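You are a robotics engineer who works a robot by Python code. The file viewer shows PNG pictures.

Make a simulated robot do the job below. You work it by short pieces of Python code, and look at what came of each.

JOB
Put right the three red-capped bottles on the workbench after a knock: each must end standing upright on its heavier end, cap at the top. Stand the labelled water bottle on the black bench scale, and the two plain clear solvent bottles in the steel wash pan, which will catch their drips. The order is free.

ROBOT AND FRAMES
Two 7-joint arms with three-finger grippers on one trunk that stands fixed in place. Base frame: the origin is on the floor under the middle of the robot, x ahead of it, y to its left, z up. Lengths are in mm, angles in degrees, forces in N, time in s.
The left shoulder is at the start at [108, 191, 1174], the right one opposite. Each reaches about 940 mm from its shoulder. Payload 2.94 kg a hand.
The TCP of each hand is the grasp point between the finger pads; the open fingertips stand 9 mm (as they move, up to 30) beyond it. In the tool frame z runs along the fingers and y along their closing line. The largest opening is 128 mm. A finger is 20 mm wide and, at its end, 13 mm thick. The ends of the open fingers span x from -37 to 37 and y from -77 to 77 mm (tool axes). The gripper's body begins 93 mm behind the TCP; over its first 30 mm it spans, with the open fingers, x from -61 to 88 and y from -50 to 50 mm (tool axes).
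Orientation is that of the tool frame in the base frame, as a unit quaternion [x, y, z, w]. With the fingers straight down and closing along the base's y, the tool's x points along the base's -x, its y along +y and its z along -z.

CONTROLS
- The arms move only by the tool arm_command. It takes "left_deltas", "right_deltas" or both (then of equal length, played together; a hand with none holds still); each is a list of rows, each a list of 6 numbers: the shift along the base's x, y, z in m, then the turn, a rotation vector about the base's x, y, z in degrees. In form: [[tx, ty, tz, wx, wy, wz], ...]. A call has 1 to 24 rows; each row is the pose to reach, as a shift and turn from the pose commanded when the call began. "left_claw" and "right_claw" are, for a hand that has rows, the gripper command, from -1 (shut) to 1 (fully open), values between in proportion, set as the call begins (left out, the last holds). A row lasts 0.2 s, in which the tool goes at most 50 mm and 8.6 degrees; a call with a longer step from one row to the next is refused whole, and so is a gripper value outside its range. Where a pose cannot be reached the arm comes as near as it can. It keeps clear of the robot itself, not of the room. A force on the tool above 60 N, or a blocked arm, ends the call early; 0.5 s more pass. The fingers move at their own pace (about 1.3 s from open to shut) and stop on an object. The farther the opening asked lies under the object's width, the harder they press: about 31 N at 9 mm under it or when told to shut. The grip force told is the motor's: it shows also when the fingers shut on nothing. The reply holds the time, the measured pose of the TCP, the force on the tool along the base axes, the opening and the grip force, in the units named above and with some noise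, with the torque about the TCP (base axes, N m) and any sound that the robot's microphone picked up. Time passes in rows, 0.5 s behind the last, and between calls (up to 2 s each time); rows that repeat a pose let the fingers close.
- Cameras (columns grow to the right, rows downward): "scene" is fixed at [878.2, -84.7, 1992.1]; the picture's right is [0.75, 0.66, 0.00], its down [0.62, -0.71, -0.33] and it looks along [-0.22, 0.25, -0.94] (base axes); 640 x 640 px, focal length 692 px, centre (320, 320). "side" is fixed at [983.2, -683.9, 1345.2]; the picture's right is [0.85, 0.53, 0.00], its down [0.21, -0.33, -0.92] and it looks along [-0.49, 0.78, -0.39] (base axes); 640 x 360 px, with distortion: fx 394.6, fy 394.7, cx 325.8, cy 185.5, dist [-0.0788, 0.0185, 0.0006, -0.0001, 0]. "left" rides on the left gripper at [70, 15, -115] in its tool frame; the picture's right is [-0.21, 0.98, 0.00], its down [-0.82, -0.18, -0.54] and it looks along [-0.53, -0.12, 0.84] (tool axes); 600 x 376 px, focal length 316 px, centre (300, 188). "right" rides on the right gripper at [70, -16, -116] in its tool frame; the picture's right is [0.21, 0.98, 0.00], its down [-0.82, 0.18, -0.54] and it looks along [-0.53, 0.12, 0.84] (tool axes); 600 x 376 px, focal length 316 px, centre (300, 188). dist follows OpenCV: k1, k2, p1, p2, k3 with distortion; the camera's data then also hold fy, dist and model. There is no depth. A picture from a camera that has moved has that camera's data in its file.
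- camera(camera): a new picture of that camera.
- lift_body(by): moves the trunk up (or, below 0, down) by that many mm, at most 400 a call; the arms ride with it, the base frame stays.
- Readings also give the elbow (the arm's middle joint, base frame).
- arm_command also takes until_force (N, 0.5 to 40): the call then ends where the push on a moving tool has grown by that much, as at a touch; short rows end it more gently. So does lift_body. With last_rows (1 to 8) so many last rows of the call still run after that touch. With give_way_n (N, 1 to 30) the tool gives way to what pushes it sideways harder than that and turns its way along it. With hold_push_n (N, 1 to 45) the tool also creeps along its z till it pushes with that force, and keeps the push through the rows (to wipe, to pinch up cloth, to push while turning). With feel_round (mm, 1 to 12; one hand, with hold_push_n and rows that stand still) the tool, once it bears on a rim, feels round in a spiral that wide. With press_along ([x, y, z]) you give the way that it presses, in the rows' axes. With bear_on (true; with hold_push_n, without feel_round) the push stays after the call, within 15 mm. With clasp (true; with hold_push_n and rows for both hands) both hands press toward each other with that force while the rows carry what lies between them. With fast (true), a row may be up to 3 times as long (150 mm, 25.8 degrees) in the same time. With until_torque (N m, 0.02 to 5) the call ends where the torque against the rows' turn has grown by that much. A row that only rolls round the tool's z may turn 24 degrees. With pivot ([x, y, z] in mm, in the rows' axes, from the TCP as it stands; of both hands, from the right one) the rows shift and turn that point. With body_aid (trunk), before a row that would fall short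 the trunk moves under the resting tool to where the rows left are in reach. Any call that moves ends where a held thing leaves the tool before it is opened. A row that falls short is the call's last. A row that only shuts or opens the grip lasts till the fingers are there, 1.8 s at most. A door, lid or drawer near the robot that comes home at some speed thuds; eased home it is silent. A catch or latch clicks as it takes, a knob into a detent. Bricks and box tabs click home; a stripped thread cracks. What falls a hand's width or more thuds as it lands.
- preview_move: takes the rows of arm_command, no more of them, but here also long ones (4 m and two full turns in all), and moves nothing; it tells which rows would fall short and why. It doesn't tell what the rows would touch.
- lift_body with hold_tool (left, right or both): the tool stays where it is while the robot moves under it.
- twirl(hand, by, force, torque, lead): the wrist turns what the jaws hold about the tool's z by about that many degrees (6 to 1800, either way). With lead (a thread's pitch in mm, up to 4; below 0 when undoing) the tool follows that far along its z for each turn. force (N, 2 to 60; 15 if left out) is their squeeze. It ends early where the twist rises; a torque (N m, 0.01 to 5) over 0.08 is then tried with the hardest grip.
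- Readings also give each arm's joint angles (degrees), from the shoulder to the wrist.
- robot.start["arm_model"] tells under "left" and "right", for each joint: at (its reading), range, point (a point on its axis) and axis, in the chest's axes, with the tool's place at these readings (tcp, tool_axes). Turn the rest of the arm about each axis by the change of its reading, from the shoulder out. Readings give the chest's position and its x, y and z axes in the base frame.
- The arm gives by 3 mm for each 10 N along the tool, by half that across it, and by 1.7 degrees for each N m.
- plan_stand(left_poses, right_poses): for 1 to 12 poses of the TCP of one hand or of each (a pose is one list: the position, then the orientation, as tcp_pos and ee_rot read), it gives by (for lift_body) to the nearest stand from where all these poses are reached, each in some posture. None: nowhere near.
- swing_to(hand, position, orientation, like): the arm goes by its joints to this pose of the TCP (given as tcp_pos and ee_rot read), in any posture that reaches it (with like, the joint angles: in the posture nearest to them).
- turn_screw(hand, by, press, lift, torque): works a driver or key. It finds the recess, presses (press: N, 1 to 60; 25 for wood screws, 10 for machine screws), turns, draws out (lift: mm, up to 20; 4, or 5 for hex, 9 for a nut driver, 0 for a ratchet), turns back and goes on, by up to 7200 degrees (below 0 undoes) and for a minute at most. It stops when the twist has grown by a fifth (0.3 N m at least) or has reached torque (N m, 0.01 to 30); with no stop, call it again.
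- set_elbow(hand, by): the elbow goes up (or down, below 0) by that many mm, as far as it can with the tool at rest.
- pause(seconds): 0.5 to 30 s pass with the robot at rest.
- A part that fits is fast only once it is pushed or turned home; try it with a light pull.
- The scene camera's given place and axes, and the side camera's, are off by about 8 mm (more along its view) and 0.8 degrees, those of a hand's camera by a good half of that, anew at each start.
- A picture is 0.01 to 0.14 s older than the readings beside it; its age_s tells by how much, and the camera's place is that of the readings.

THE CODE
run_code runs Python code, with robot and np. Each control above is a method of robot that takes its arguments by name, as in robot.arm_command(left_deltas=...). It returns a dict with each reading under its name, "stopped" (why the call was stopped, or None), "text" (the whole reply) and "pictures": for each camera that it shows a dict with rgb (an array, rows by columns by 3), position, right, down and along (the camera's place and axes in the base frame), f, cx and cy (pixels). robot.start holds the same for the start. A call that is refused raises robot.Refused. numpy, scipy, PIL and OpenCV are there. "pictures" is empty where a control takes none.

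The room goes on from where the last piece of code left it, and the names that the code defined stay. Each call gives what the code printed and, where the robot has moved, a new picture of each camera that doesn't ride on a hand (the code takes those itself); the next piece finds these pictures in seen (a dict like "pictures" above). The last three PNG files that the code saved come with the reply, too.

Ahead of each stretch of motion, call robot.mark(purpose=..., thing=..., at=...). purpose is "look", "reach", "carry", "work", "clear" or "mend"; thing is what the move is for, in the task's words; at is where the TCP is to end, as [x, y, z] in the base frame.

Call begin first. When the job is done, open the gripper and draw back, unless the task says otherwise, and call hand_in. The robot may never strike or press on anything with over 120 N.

Request:
begin()

```text
The code runs in /workdir/runs/start0.
t: 0.0
left_tcp_pos: [400.3, 278.1, 1193.3]
left_ee_rot: [0.0, 1.0, 0.001, 0.0]
left_force: [0.0, -0.2, 0.4]
left_ft_torque: [-0.04, -0.01, 0.02]
left_finger_gap: 128.0
left_grip_force: 0.1
left_joint angles: [104.5, 100.0, -31.4, 121.1, -55.8, 115.2, -120.5]
left_elbow: [228.8, 518.3, 1272.0]
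right_tcp_pos: [551.9, -109.0, 1157.2]
right_ee_rot: [0.0, 1.0, 0.0, 0.001]
right_force: [0.1, 1.0, -0.4]
right_ft_torque: [-0.01, 0.01, 0.02]
right_finger_gap: 128.0
right_grip_force: 0.0
right_joint angles: [118.1, 62.8, -49.8, 99.7, -76.1, 115.2, -111.4]
right_elbow: [412.0, -378.7, 1243.5]
trunk travel left (down, up): [-380.0, 167.0]
chest position: [61.2, 1.1, 1170.9]
chest axes: [[0.864, 0.0, -0.5035], [0.0, 1.0, 0.0], [0.5035, 0.0, 0.864]]
at 0 s; pictures: scene, side
```

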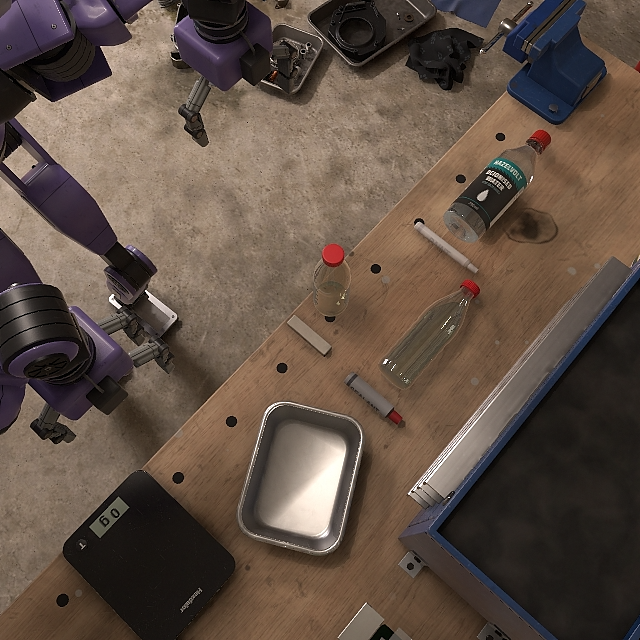

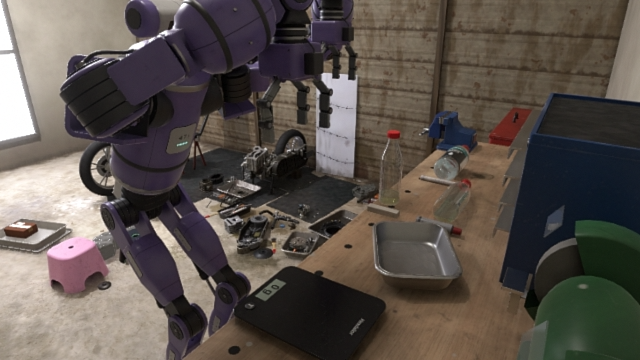

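```python
from PIL import Image
import cv2, os
S=robot.start
print(S.keys())
for k,v in S['pictures'].items():
    print(k,{a:b for a,b in v.items() if a!='rgb'})
print(S['arm_model'])
print(S['text'])
def crop(p,box,s,name):
    im=Image.fromarray(np.asarray(p['rgb']).astype(np.uint8)).crop(box)
    im=im.resize((int(im.width*s),int(im.height*s)),Image.LANCZOS); im.save(name)
P0=S['pictures']
crop(P0['scene'],(280,100,600,440),3.5,'a.png')
crop(P0['side'],(340,100,540,300),5,'b.png')
```

```text
dict_keys(['stopped', 'text', 't', 'left_tcp_pos', 'left_ee_rot', 'left_force', 'left_ft_torque', 'left_finger_gap', 'left_grip_force', 'left_joint angles', 'left_elbow', 'right_tcp_pos', 'right_ee_rot', 'right_force', 'right_ft_torque', 'right_finger_gap', 'right_grip_force', 'right_joint angles', 'right_elbow', 'trunk travel left (down, up)', 'chest position', 'chest axes', 'pictures', 'arm_model'])
scene {'position': array([ 878.2,  -84.7, 1992.1]), 'right': array([0.7503, 0.6611, 0.    ]), 'down': array([ 0.6231, -0.7072, -0.3341]), 'along': array([-0.2209,  0.2507, -0.9425]), 'f': 692.0, 'cx': 320.0, 'cy': 320.0, 'age_s': 0.076}
right {'position': array([ 481.6, -124.3, 1273.7]), 'right': array([-2.150e-01,  9.766e-01, -5.000e-04]), 'down': array([0.8207, 0.1809, 0.542 ]), 'along': array([ 0.5294,  0.1161, -0.8403]), 'f': 316.0, 'cx': 300.0, 'cy': 188.0, 'age_s': 0.077}
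left {'position': array([ 331.5,  294.4, 1309.3]), 'right': array([0.2141, 0.9768, 0.0017]), 'down': array([ 0.8216, -0.181 ,  0.5404]), 'along': array([ 0.5283, -0.1143, -0.8414]), 'f': 316.0, 'cx': 300.0, 'cy': 188.0, 'age_s': 0.083}
side {'position': array([ 983.2, -683.9, 1345.2]), 'right': array([0.8487, 0.5289, 0.    ]), 'down': array([ 0.2077, -0.3333, -0.9196]), 'along': array([-0.4864,  0.7805, -0.3928]), 'f': 394.6, 'cx': 325.8, 'cy': 185.5, 'fy': 394.7, 'dist': array([-0.0788,  0.0185,  0.0006, -0.0001,  0.    ]), 'model': 'radial', 'age_s': 0.078}
{'left': {'at': [104.47, 99.95, -31.44, 121.11, -55.77, 115.16, -120.51], 'range': [[-66.0, 170.0], [-23.0, 147.0], [-147.0, 147.0], [2.0, 144.0], [-164.0, 164.0], [-115.0, 115.0], [-172.0, 172.0]], 'point': [[20.0, 125.6, 0.0], [40.9, 190.6, 25.7], [54.2, 293.1, 61.0], [94.3, 521.4, 171.3], [121.9, 457.1, 258.7], [163.8, 278.8, 395.3], [191.5, 278.9, 347.8]], 'axis': [[0.0, -0.9553, -0.2955], [-0.2499, -0.2861, 0.925], [-0.1219, -0.9384, -0.3232], [0.9499, -0.0159, -0.3122], [-0.1834, 0.7803, -0.5979], [0.7436, 0.5079, 0.4348], [-0.504, -0.0016, 0.8637]], 'slides': [False, False, False, False, False, False, False], 'tcp': [283.8, 279.1, 189.8], 'tool_axes': [[-0.8637, -0.0003, -0.504], [-0.001, 1.0, 0.0012], [0.504, 0.0016, -0.8637]]}, 'right': {'at': [118.13, 62.77, -49.83, 99.68, -76.08, 115.16, -111.41], 'range': [[-66.0, 170.0], [-23.0, 147.0], [-147.0, 147.0], [2.0, 144.0], [-164.0, 164.0], [-115.0, 115.0], [-172.0, 172.0]], 'point': [[20.0, -125.6, 0.0], [39.0, -189.2, 30.3], [106.4, -253.1, 87.8], [269.2, -378.5, 241.6], [296.8, -302.0, 318.6], [313.0, -109.4, 440.5], [340.7, -109.4, 393.1]], 'axis': [[0.0, -0.9553, 0.2955], [0.4715, -0.2606, -0.8425], [0.6172, -0.5849, 0.5263], [-0.7666, -0.2964, 0.5696], [0.0709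, 0.8426, 0.5338], [-0.8039, 0.3651, -0.4695], [0.5044, 0.0001, -0.8635]], 'slides': [False, False, False, False, False, False, False], 'tcp': [433.0, -109.4, 235.0], 'tool_axes': [[-0.8635, 0.0001, -0.5044], [0.0001, 1.0, 0.0001], [0.5044, 0.0001, -0.8635]]}}
t: 0.0
left_tcp_pos: [400.3, 278.1, 1193.3]
left_ee_rot: [0.0, 1.0, 0.001, 0.0]
left_force: [0.0, -0.2, 0.4]
left_ft_torque: [-0.04, -0.01, 0.02]
left_finger_gap: 128.0
left_grip_force: 0.1
left_joint angles: [104.5, 100.0, -31.4, 121.1, -55.8, 115.2, -120.5]
left_elbow: [228.8, 518.3, 1272.0]
right_tcp_pos: [551.9, -109.0, 1157.2]
right_ee_rot: [0.0, 1.0, 0.0, 0.001]
right_force: [0.1, 1.0, -0.4]
right_ft_torque: [-0.01, 0.01, 0.02]
right_finger_gap: 128.0
right_grip_force: 0.0
right_joint angles: [118.1, 62.8, -49.8, 99.7, -76.1, 115.2, -111.4]
right_elbow: [412.0, -378.7, 1243.5]
trunk travel left (down, up): [-380.0, 167.0]
chest position: [61.2, 1.1, 1170.9]
chest axes: [[0.864, 0.0, -0.5035], [0.0, 1.0, 0.0], [0.5035, 0.0, 0.864]]
at 0 s; pictures: a.png, b.png
```

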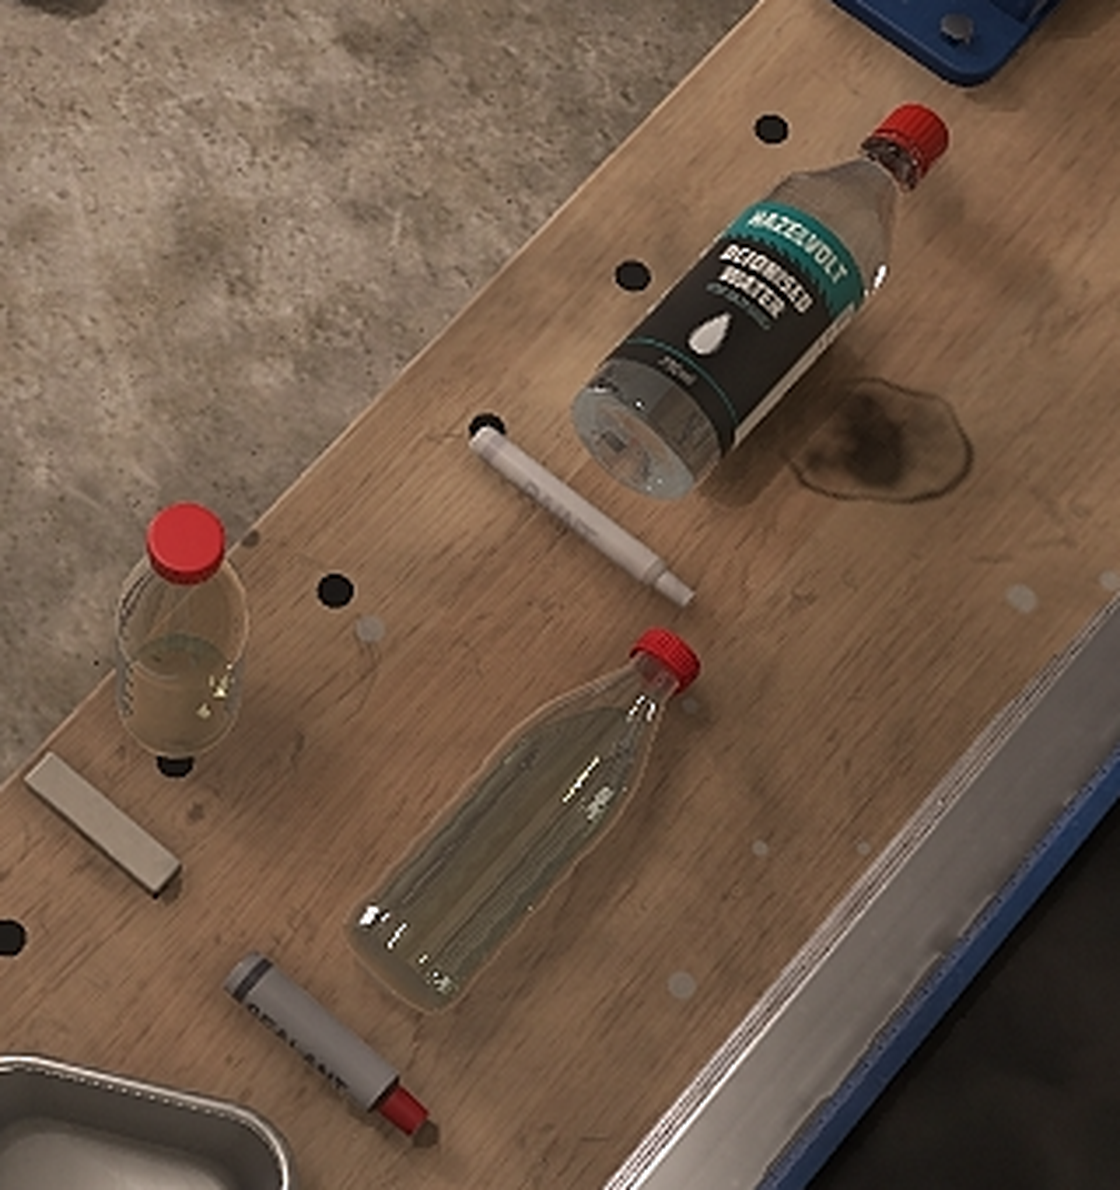

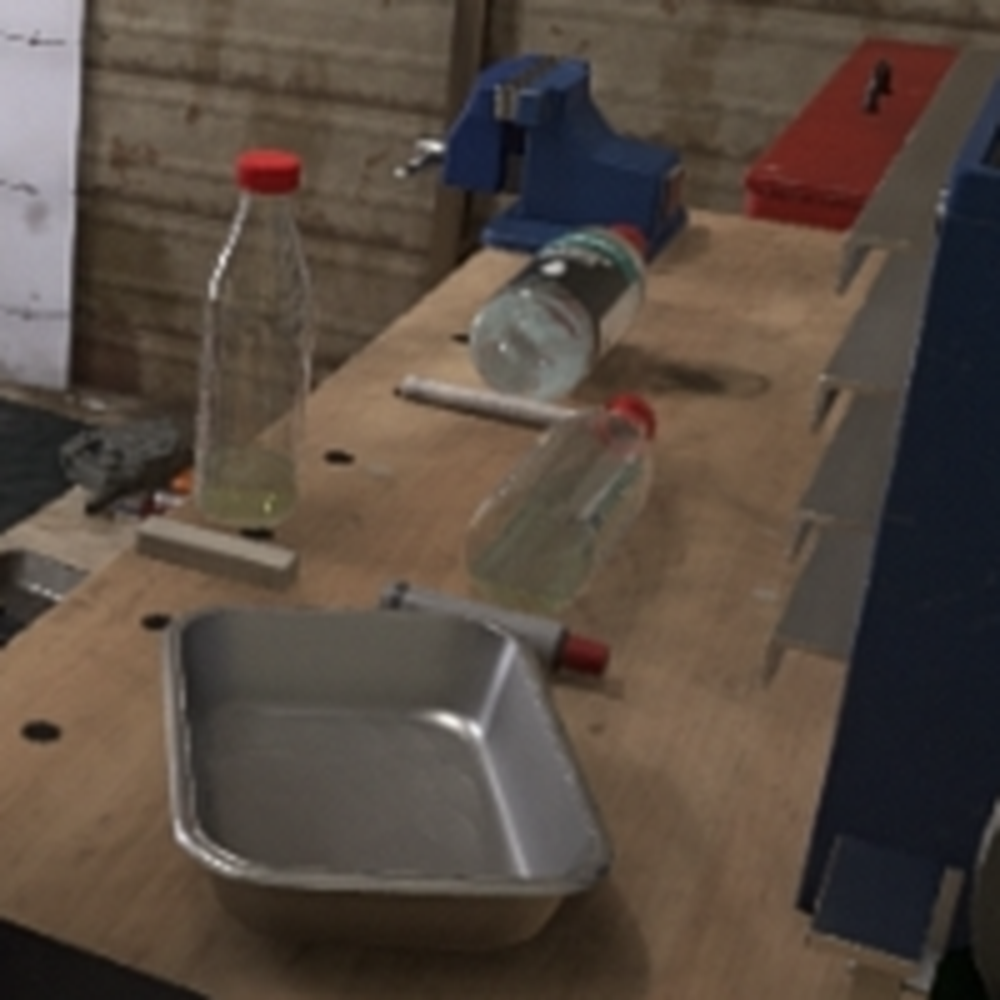

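```python
crop(P0['left'],(0,0,600,376),2,'a.png')
crop(P0['right'],(0,0,600,376),2,'b.png')
crop(P0['side'],(0,0,640,360),2.5,'c.png')
```

```text
at 0 s; pictures: a.png, b.png, c.png
```

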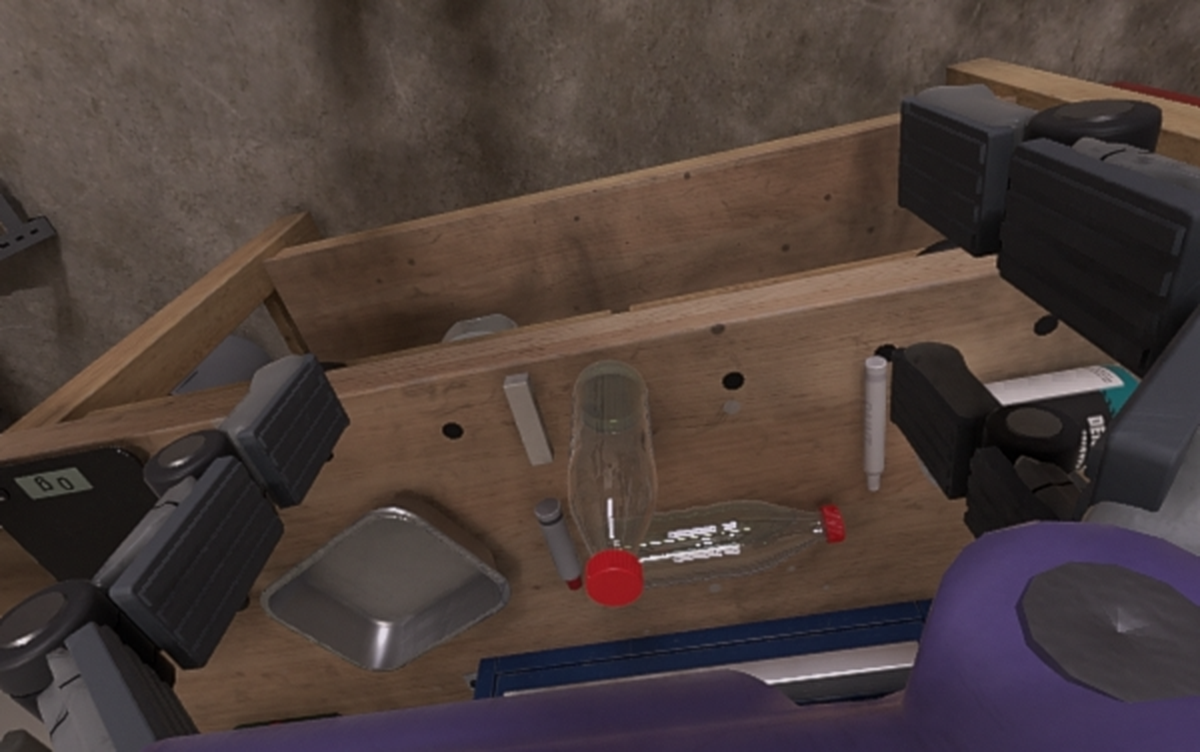

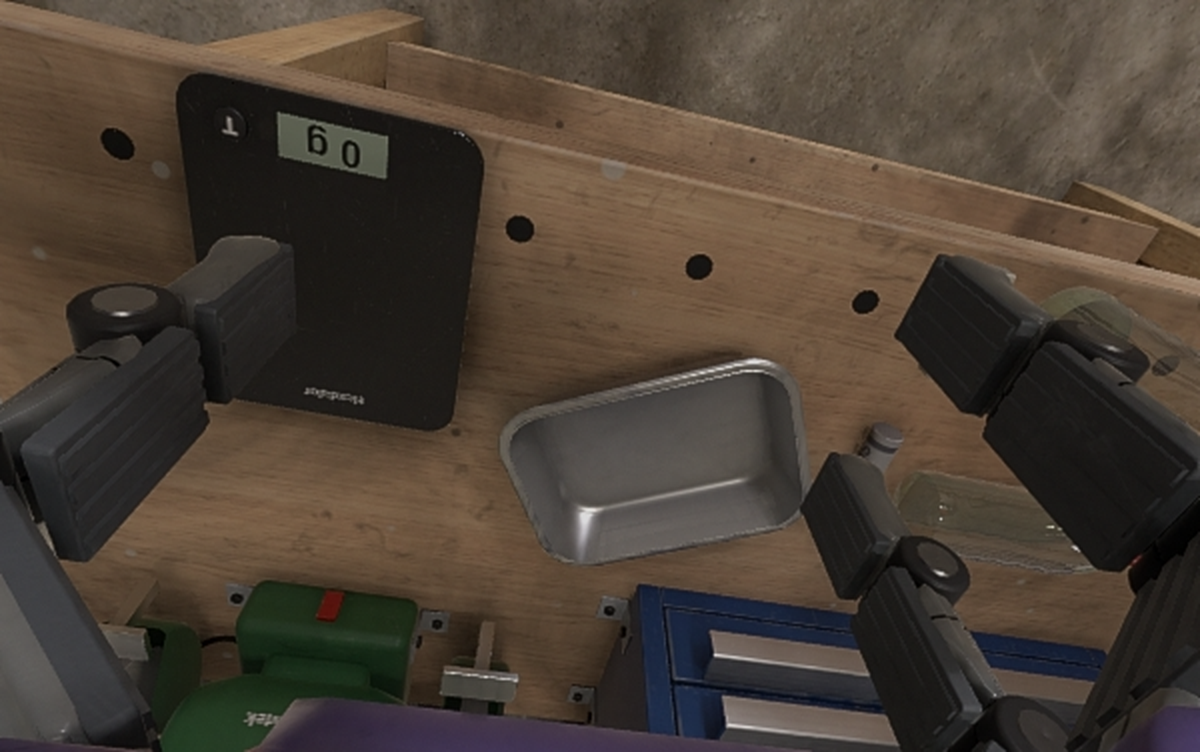

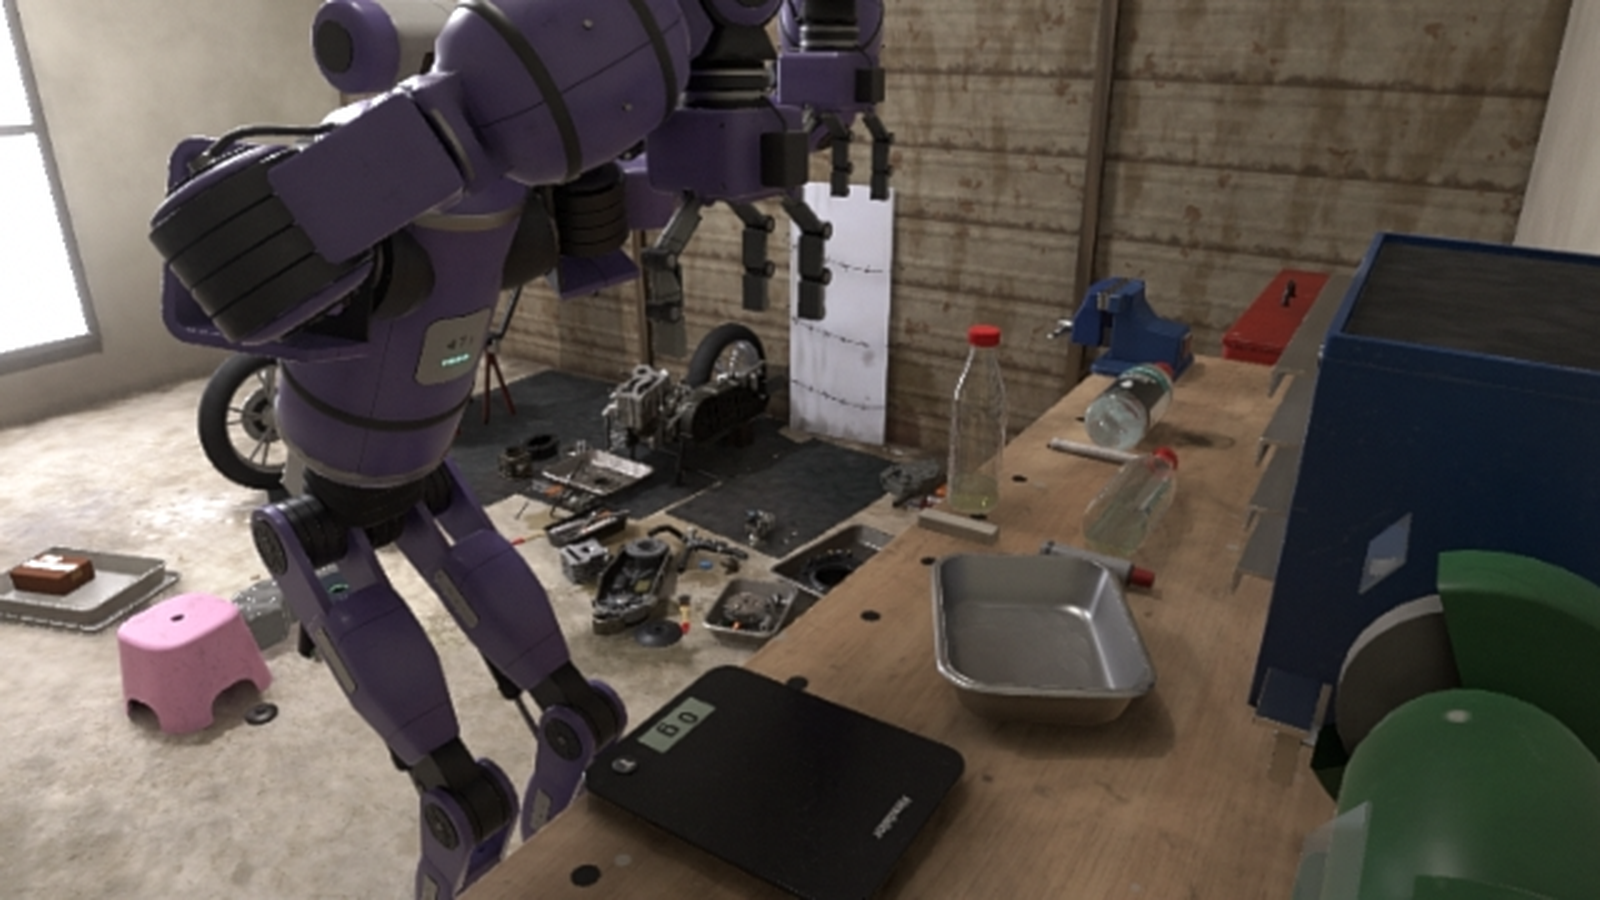

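```python
from scipy.spatial.transform import Rotation as Rot
from scipy.optimize import least_squares
np.set_printoptions(precision=2,suppress=True,linewidth=150)
def Rm(c): 
    M=np.array([c['right'],c['down'],c['along']],float)
    u,s,vt=np.linalg.svd(M); return u@vt
def proj(c,X):
    X=np.asarray(X,float)
    q=(X-np.array(c['position']))@Rm(c).T
    x=q[...,0]/q[...,2]; y=q[...,1]/q[...,2]
    if 'dist' in c:
        k1,k2,p1,p2,k3=c['dist']; r2=x*x+y*y; g=1+k1*r2+k2*r2*r2+k3*r2**3
        x,y=x*g+2*p1*x*y+p2*(r2+2*x*x), y*g+p1*(r2+2*y*y)+2*p2*x*y
    return np.stack([c['f']*x+c['cx'],c.get('fy',c['f'])*y+c['cy']],-1)
def ray(c,uv):
    x=(uv[0]-c['cx'])/c['f']; y=(uv[1]-c['cy'])/c.get('fy',c['f'])
    if 'dist' in c:
        K=np.array([[c['f'],0,c['cx']],[0,c['fy'],c['cy']],[0,0,1]])
        x,y=cv2.undistortPoints(np.array([[uv]],float),K,np.array(c['dist']))[0,0]
    d=np.array([x,y,1])@Rm(c); return d/np.linalg.norm(d)
def onz(c,uv,z):
    d=ray(c,uv); p=np.array(c['position']); return p+d*(z-p[2])/d[2]
def tri(obs):
    A=np.zeros((3,3));b=np.zeros(3)
    for c,uv in obs:
        d=ray(c,uv);M=np.eye(3)-np.outer(d,d);A+=M;b+=M@np.array(c['position'])
    X=np.linalg.solve(A,b)
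    return X,[np.round(proj(c,X)-np.array(uv),1) for c,uv in obs]
def darkc(p,uv,r=7):
    g=np.asarray(p['rgb']).astype(float)[...,0]
    u,v=int(round(uv[0])),int(round(uv[1]))
    w=g[v-r:v+r+1,u-r:u+r+1]
    bg=np.median(np.r_[w[0],w[-1],w[:,0],w[:,-1]]); lo=w.min()
    m=np.clip((bg*0.85-w)/(bg*0.85-lo),0,0.7)
    yy,xx=np.mgrid[v-r:v+r+1,u-r:u+r+1]
    return np.array([(m*xx).sum()/m.sum()+.5,(m*yy).sum()/m.sum()+.5])
H={'scene':{0:(63,600),2:(178,477),3:(231,421),4:(282,367),6:(376,269),8:(461,178),9:(500,136)},
   'right':{0:(58.5,71.5),2:(260,114.5),3:(349.5,133.5),4:(432.5,150.5)},
   'left':{4:(226,215),6:(366.5,190),8:(522.5,162.5)},
   'side':{0:(234,350),3:(348,246),6:(407.6,191.2)}}
Hc={k:{i:darkc(P0[k],uv,10 if k=='right' or (k=='side' and i==0) else 8 if k!='side' else 5) for i,uv in d.items()} for k,d in H.items()}
print(Hc)
for i in range(10):
    o=[(P0[k],Hc[k][i]) for k in Hc if i in Hc[k]]
    if len(o)>1: print(i,tri(o))
print('cap',tri([(P0['scene'],(280+186/3.5,100+537/3.5)),(P0['side'],(340+269/5,100+159/5)),(P0['left'],(614/2,584/2))]))
```

```text
Traceback (most recent call last):
  File "code3", line 42, in <module>
    Hc={k:{i:darkc(P0[k],uv,10 if k=='right' or (k=='side' and i==0) else 8 if k!='side' else 5) for i,uv in d.items()} for k,d in H.items()}
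             ~~~~~^^^^^^^^^^^^^^^^^^^^^^^^^^^^^^^^^^^^^^^^^^^^^^^^^^^^^^^^^^^^^^^^^^^^^^^^^^^^^^
  File "code3", line 37, in darkc
    return np.array([(m*xx).sum()/m.sum()+.5,(m*yy).sum()/m.sum()+.5])
                      ~^~~
ValueError: operands could not be broadcast together with shapes (20,21) (21,21)
at 0 s; pictures: none, as the robot has not moved
```

```python
Hc={k:{i:darkc(P0[k],uv,11 if k=='right' else 9 if (k=='side' and i==0) else 8 if k!='side' else 5) for i,uv in d.items()} for k,d in H.items()}
print(Hc)
for i in range(10):
    o=[(P0[k],Hc[k][i]) for k in Hc if i in Hc[k]]
    if len(o)>1: print(i,tri(o))
print('cap',tri([(P0['scene'],(280+186/3.5,100+537/3.5)),(P0['side'],(340+269/5,100+159/5)),(P0['left'],(614/2,584/2))]))
crop(P0['scene'],(40,370,440,640),3.5,'a.png')
crop(P0['side'],(220,200,520,360),4.5,'b.png')
crop(P0['left'],(110,160,460,350),4,'c.png')
```

```text
{'scene': {0: array([ 62.67, 600.33]), 2: array([178.27, 477.9 ]), 3: array([231.52, 421.56]), 4: array([282.06, 368.04]), 6: array([375.82, 268.88]), 8: array([460.97, 179.03]), 9: array([500.45, 136.99])}, 'right': {0: array([58.92, 72.09]), 2: array([259.98, 114.58]), 3: array([349.54, 133.55]), 4: array([432.79, 151.1 ])}, 'left': {4: array([226.4 , 215.49]), 6: array([366.68, 190.51]), 8: array([524.3 , 160.99])}, 'side': {0: array([234.38, 350.29]), 3: array([348.29, 246.44]), 6: array([407.75, 191.6 ])}}
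0 (array([ 626.91, -378.97,  884.38]), [array([-1.1,  4.1]), array([ 5. , -0.4]), array([-1. , -2.1])])
2 (array([ 626.78, -139.26,  890.29]), [array([-2.2,  2.3]), array([3.7, 0.8])])
3 (array([628.42, -19.56, 878.63]), [array([-0.6,  3.6]), array([ 3.6, -1.5]), array([ 0.2, -0.6])])
4 (array([629.07, 101.16, 879.42]), [array([-0.6,  3.2]), array([ 4.1, -0.7]), array([0.1, 0.1])])
6 (array([628.96, 343.57, 876.5 ]), [array([-1. ,  2.4]), array([ 1.3, -1.5]), array([ 0.5, -1. ])])
8 (array([629.97, 587.61, 876.72]), [array([-0.8,  1.2]), array([2. , 0.1])])
cap (array([ 611.09,  244.23, 1077.39]), [array([-1.4,  2.2]), array([ 0.1, -0.9]), array([ 2.5, -1.1])])
at 0 s; pictures: a.png, b.png, c.png
```

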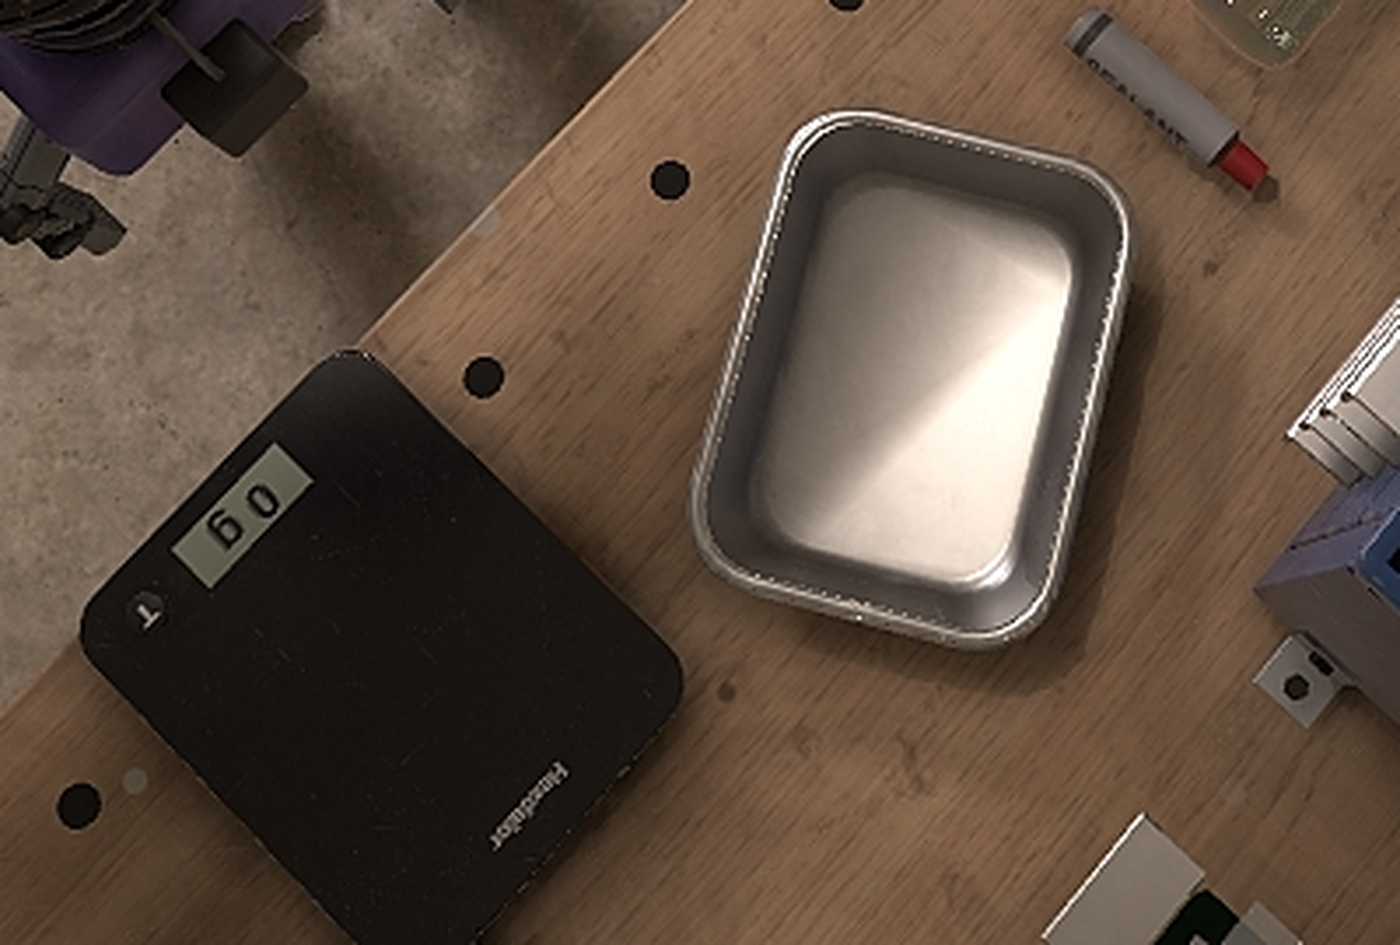

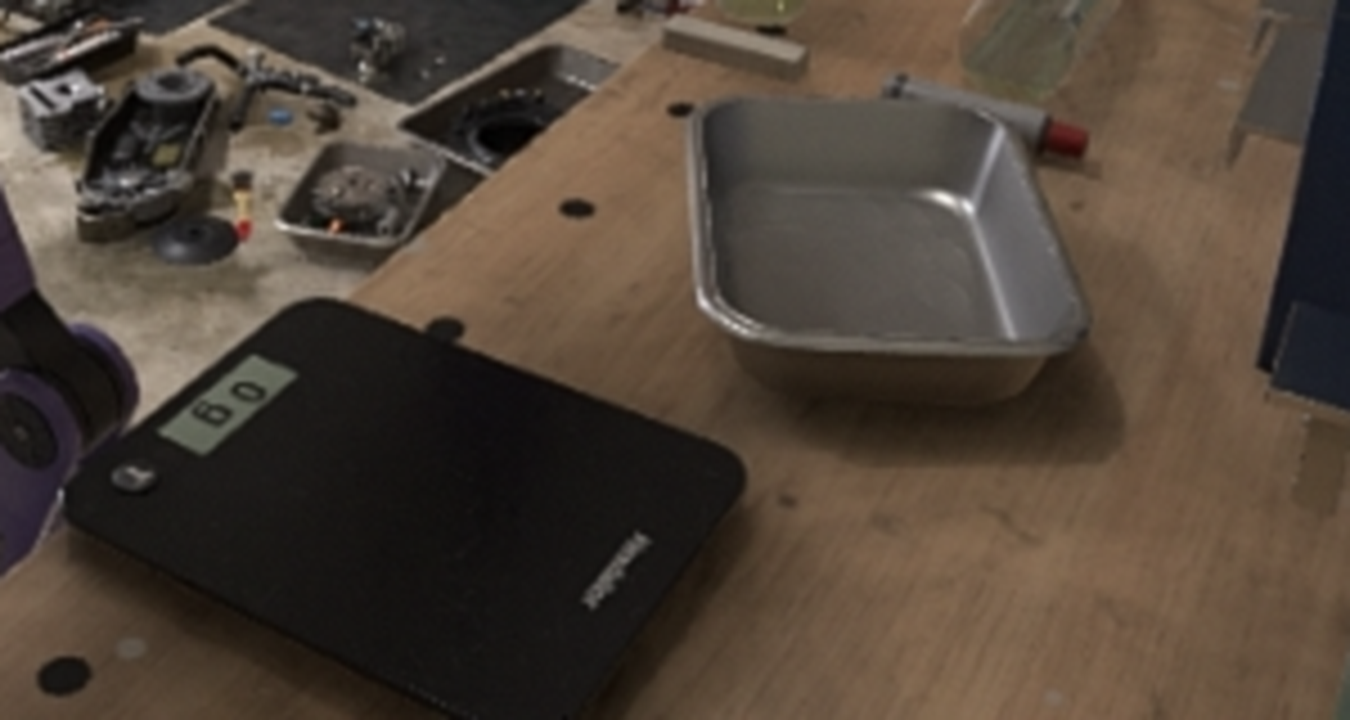

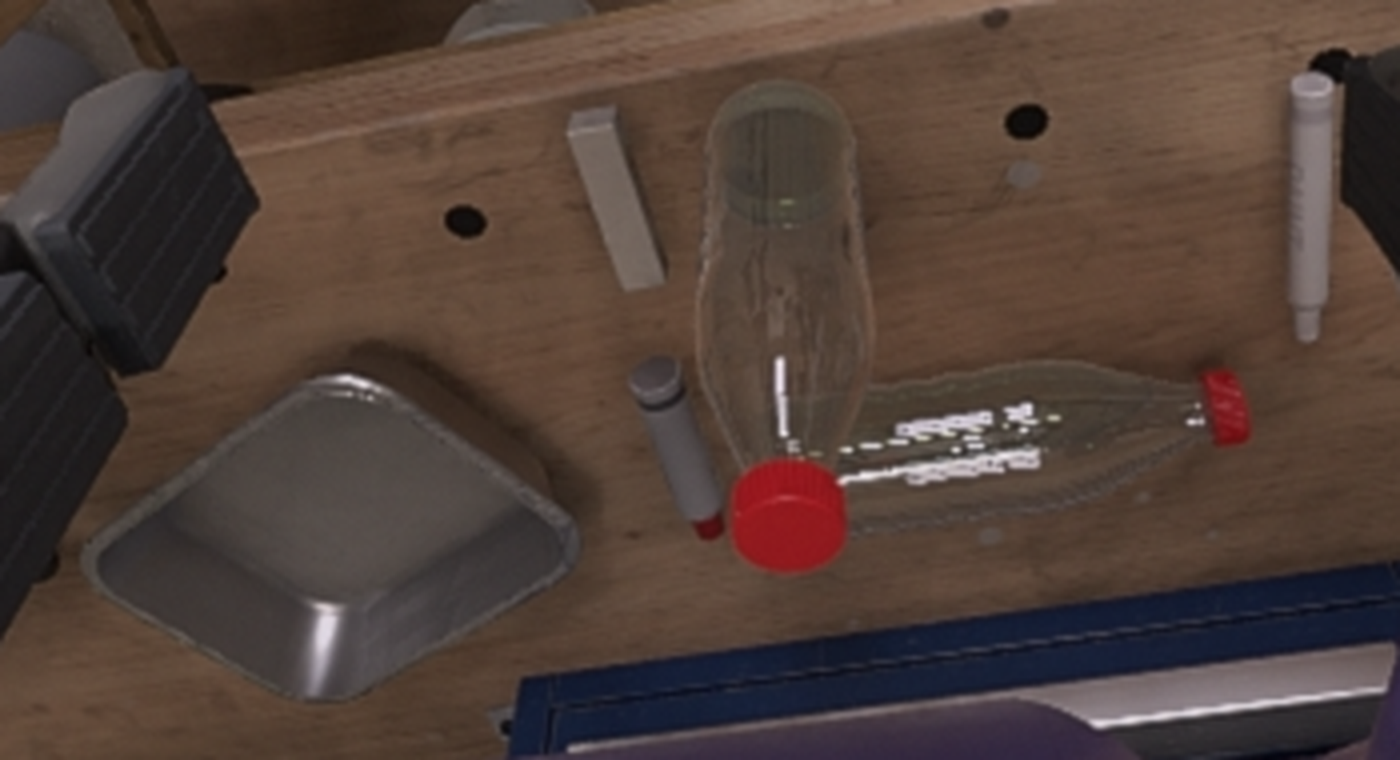

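```python
sa=lambda u,v:(280+u/3.5,100+v/3.5)
sb=lambda u,v:(40+u/3.5,370+v/3.5)
da=lambda u,v:(340+u/5,100+v/5)
db=lambda u,v:(220+u/4.5,200+v/4.5)
la=lambda u,v:(110+u/4,160+v/4)
h2=lambda u,v:(u/2,v/2)
F=[]
for i in [0,2,3,4,6,8,9]:
    o={k:Hc[k][i] for k in Hc if i in Hc[k]}
    if i==8:o['left']=(522.7,162.7)
    F.append(('h%d'%i,'hole',o,i))
for n,(a,b,c) in enumerate(zip([(276,443),(314,482),(209,588),(171,548)],[(255,355),(297,370),(202,455),(159,434)],[(388,135),(387,179),(278,157),(277,112)])):
    F.append(('d%d'%n,'disp',{'scene':sb(*a),'side':db(*b),'right':h2(*c)},0))
F.append(('s1','tab',{'scene':sb(727,691),'side':db(787,499),'right':h2(455,432)},0))
F.append(('s2','tab',{'scene':sb(135,780),'side':db(131,648),'right':h2(161,170)},0))
F.append(('s3','tab',{'scene':sa(370,629),'side':da(378,470),'left':la(1023,175)},0))
F.append(('s4','tab',{'scene':sa(681,985),'side':da(764,595),'left':la(990,537)},0))
F.append(('s5','tab',{'scene':sa(251,538),'left':la(995,18)},0))
F.append(('s6','tab',{'scene':sa(760,849),'left':la(1143,497)},0))
F.append(('s7','tab',{'scene':sa(864,849),'left':la(1213,535)},0))
F.append(('s8','tab',{'scene':sb(485,222),'right':h2(613,170)},0))
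F.append(('cap','free',{'scene':sa(186,537),'side':da(269,158),'left':la(789,529)},0))
F.append(('bolt','free',{'scene':sb(1296,686),'right':h2(610,610)},0))
F.append(('capB','free',{'scene':sa(667,661),'left':la(1225,408),'side':da(630,419)},0))
F.append(('blk1','free',{'scene':sa(24,777),'left':la(567,133),'side':da(137,531)},0))
F.append(('blk2','free',{'scene':sa(49,753),'left':la(614,126)},0))
F.append(('blk3','free',{'scene':sa(155,893),'left':la(625,290),'side':da(283,569)},0))
F.append(('blk4','free',{'scene':sa(180,867),'left':la(663,283),'side':da(298,553)},0))
names=['scene','side','left','right']
def adj(c,p):
    c=dict(c); R=Rot.from_rotvec(np.radians(p[3:])).as_matrix()
    c['position']=np.array(c['position'])+p[:3]
    for k in('right','down','along'): c[k]=R@np.array(c[k])
    return c
X0=[tri([(P0[k],uv) for k,uv in f[2].items()])[0] if len(f[2])>1 else onz(P0['scene'],f[2]['scene'],880) for f in F]
def res(x):
    cams={k:adj(P0[k],x[6*i:6*i+6]) for i,k in enumerate(names)}
    zt,zd,hx,hy,dx,dy=x[24:30]; X=x[30:].reshape(-1,3); r=[]
    for i,k in enumerate(names):
        s=1 if i<2 else .55
        r+=list(Rm(P0[k])@x[6*i:6*i+3]/(np.array([4,4,7])*s))+list(x[6*i+3:6*i+6]/(.46*s))
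    for f,p in zip(F,X):
        for k,uv in f[2].items(): r+=list((proj(cams[k],p)-uv)/(0.25 if f[1]=='hole' else .5))
        if f[1] in('hole','tab'): r.append((p[2]-zt)/.2)
        if f[1]=='disp': r.append((p[2]-zd)/.2)
        if f[1]=='hole': r+=[(p[0]-hx-dx*f[3])/.2,(p[1]-hy-dy*f[3])/.2]
    return np.array(r)
sol=least_squares(res,np.r_[np.zeros(24),880,900,628,-380,0,120,np.ravel(X0)])
x=sol.x; print(sol.cost,len(sol.fun)-len(x)); print(x[:24].reshape(4,6)); print(x[24:30])
cov=np.linalg.inv(sol.jac.T@sol.jac); print(np.sqrt(np.diag(cov))[24:30])
C={k:adj(P0[k],x[6*i:6*i+6]) for i,k in enumerate(names)}
for f,p in zip(F,x[30:].reshape(-1,3)): print(f[0],p,[proj(C[k],p)-uv for k,uv in f[2].items()])
ZT=x[24]; xcal=x.copy()
```

```text
21.213971095050358 85
[[-2.99  0.7  -1.67 -0.26 -0.34  0.34]
 [ 3.28 -5.52  2.5   0.24 -0.02  0.06]
 [ 0.68 -0.06  1.4  -0.12 -0.01 -0.15]
 [ 0.32  0.79 -2.39  0.42  0.09  0.13]]
[ 880.51  898.82  628.63 -380.39    0.31  119.9 ]
[2.82 2.8  2.18 2.43 0.29 0.57]
h0 [ 628.67 -380.39  880.53] [array([-0.05, -0.05]), array([0.06, 0.  ]), array([-0.07,  0.04])]
h2 [ 629.24 -140.52  880.5 ] [array([ 0.03, -0.02]), array([-0.14, -0.01])]
h3 [629.55 -20.67 880.49] [array([ 0.03, -0.01]), array([-0.08, -0.02]), array([ 0.06, -0.1 ])]
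h4 [629.83  99.15 880.5 ] [array([-0.01,  0.06]), array([0.09, 0.07]), array([0.16, 0.  ])]
h6 [630.49 339.05 880.49] [array([0.02, 0.05]), array([-0.05, -0.03]), array([ 0.02, -0.17])]
h8 [631.17 578.86 880.52] [array([-0.08, -0.04]), array([-0.01, -0.06])]
h9 [631.4  698.76 880.52] [array([0.03, 0.06])]
d0 [ 584.65 -220.04  898.78] [array([-0.37, -0.3 ]), array([-0.54, -0.14]), array([0.05, 0.61])]
d1 [ 609.02 -219.89  898.86] [array([-0.26, -0.59]), array([0.54, 0.72]), array([-0.18,  0.02])]
d2 [ 609.12 -280.75  898.85] [array([0.13, 0.37]), array([ 0.45, -0.03]), array([ 0.05, -0.48])]
d3 [ 584.81 -280.16  898.81] [array([0.4 , 0.28]), array([-0.41, -0.4 ]), array([-0.01, -0.05])]
s1 [ 802.2  -164.43  880.51] [array([-0.34,  0.25]), array([-0.02,  0.1 ]), array([0.48, 0.14])]
s2 [ 638.9  -357.81  880.51] [array([0.07, 0.18]), array([ 0.05, -0.1 ]), array([ 0.03, -0.15])]
s3 [656.5  334.82 880.51] [array([0.01, 0.09]), array([ 0.07, -0.15]), array([-0.01, -0.1 ])]
s4 [881.89 293.5  880.5 ] [array([-0.02,  0.09]), array([ 0.29, -0.5 ]), array([-0.15, -0.27])]
s5 [580.03 332.53 880.51] [array([-0.23,  0.13]), array([0.23, 0.06])]
s6 [869.12 372.32 880.5 ] [array([ 0.04, -0.1 ]), array([-0.1 ,  0.07])]
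s7 [906.33 405.73 880.5 ] [array([ 0.08, -0.18]), array([-0.2,  0.1])]
s8 [579.95 -90.88 880.52] [array([0.31, 0.09]), array([-0.07, -0.23])]
cap [ 612.63  240.45 1079.99] [array([-0.22, -0.07]), array([-0.2 ,  0.54]), array([0.2 , 0.25])]
bolt [984.02   0.88 883.69] [array([-0.02,  0.03]), array([0.05, 0.  ])]
capB [779.14 405.31 912.56] [array([ 0.07, -0.27]), array([0.03, 0.42]), array([-0.43,  0.72])]
blk1 [585.64 160.12 895.6 ] [array([0.1 , 0.39]), array([ 0.1 , -0.22]), array([-0.15, -0.48])]
blk2 [586.27 178.24 895.77] [array([ 0.54, -0.17]), array([-0.5 , -0.16])]
blk3 [669.64 159.49 894.65] [array([-0.03, -0.17]), array([-0.19, -0.05]), array([0.33, 0.08])]
blk4 [669.77 176.81 895.23] [array([-0.15, -0.31]), array([0.04, 0.3 ]), array([0.01, 0.48])]
at 0 s; pictures: none, as the robot has not moved
```

```python
def ortho(c,z,xr,yr,s,name,step=20):
    # picture: up = +x, left = +y
    ys=np.arange(yr[1],yr[0],-1/s); xs=np.arange(xr[1],xr[0],-1/s)
    Y,X=np.meshgrid(ys,xs); uv=proj(c,np.stack([X,Y,np.full_like(X,z)],-1))-.5
    im=cv2.remap(np.asarray(c['rgb']).astype(np.uint8),uv[...,0].astype(np.float32),uv[...,1].astype(np.float32),cv2.INTER_CUBIC)
    im=(255*(im/255.)**.7).astype(np.uint8); o=im.copy()
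    for y in range(int(np.ceil(yr[0]/step)*step),yr[1],step):
        u=int((yr[1]-y)*s); cv2.line(o,(u,0),(u,o.shape[0]),(0,255,255),1)
    for xx in range(int(np.ceil(xr[0]/step)*step),xr[1],step):
        v=int((xr[1]-xx)*s); cv2.line(o,(0,v),(o.shape[1],v),(0,255,255),1)
    im=cv2.addWeighted(im,.78,o,.22,0)
    for y in range(int(np.ceil(yr[0]/step)*step),yr[1],step):
        cv2.putText(im,str(y),(int((yr[1]-y)*s)+2,12),0,.42,(255,255,0),1)
    for xx in range(int(np.ceil(xr[0]/step)*step),xr[1],step):
        cv2.putText(im,str(xx),(2,int((xr[1]-xx)*s)-2),0,.42,(255,255,0),1)
    Image.fromarray(im).save(name)
ortho(C['scene'],911,(660,880),(130,470),4,'a.png')
ortho(C['scene'],918,(590,820),(420,760),4,'b.png')
ortho(C['scene'],930,(560,1000),(-380,180),2.4,'c.png')
print('capW',tri([(C['scene'],sa(912,138)),(C['side'],da(628,245))]))
print('baseW',tri([(C['scene'],sa(633,445)),(C['side'],da(528,348))]))
print('chest top corner', tri([(C['scene'],(430,532)),(C['side'],(1325/2.5,345/2.5))]))
print('chest foot', onz(C['scene'],sb(1255,588),ZT),onz(C['right'],h2(638,585),ZT))
print('handles', tri([(C['scene'],sb(1288,435)),(C['side'],da(770,645))]),tri([(C['scene'],sb(1340,396)),(C['side'],da(843,245))]))
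print('vise', tri([(C['scene'],(482,52)),(C['side'],da(400,172))]),onz(C['scene'],(556,124),ZT),onz(C['scene'],(508,88),ZT))
```

```text
capW (array([700.22, 712.25, 924.36]), [array([1.3, 0.7]), array([-0.7, -0.1])])
baseW (array([697.46, 482.15, 917.47]), [array([0., 0.]), array([-0., -0.])])
chest top corner (array([ 947.36,   21.72, 1170.68]), [array([-1.6, -1.2]), array([1.4, 0.1])])
chest foot [945.35  20.52 880.51] [947.06  19.2  880.51]
handles (array([911.55,  67.9 , 965.61]), [array([-0.1, -0.1]), array([0.1, 0. ])]) (array([ 910.77,   65.2 , 1133.45]), [array([-0.1, -0. ]), array([0.1, 0. ])])
vise (array([504.14, 790.38, 929.35]), [array([-0.2, -0.1]), array([0.1, 0. ])]) [692.16 791.47 880.51] [576.09 796.6  880.51]
at 0 s; pictures: a.png, b.png, c.png
```

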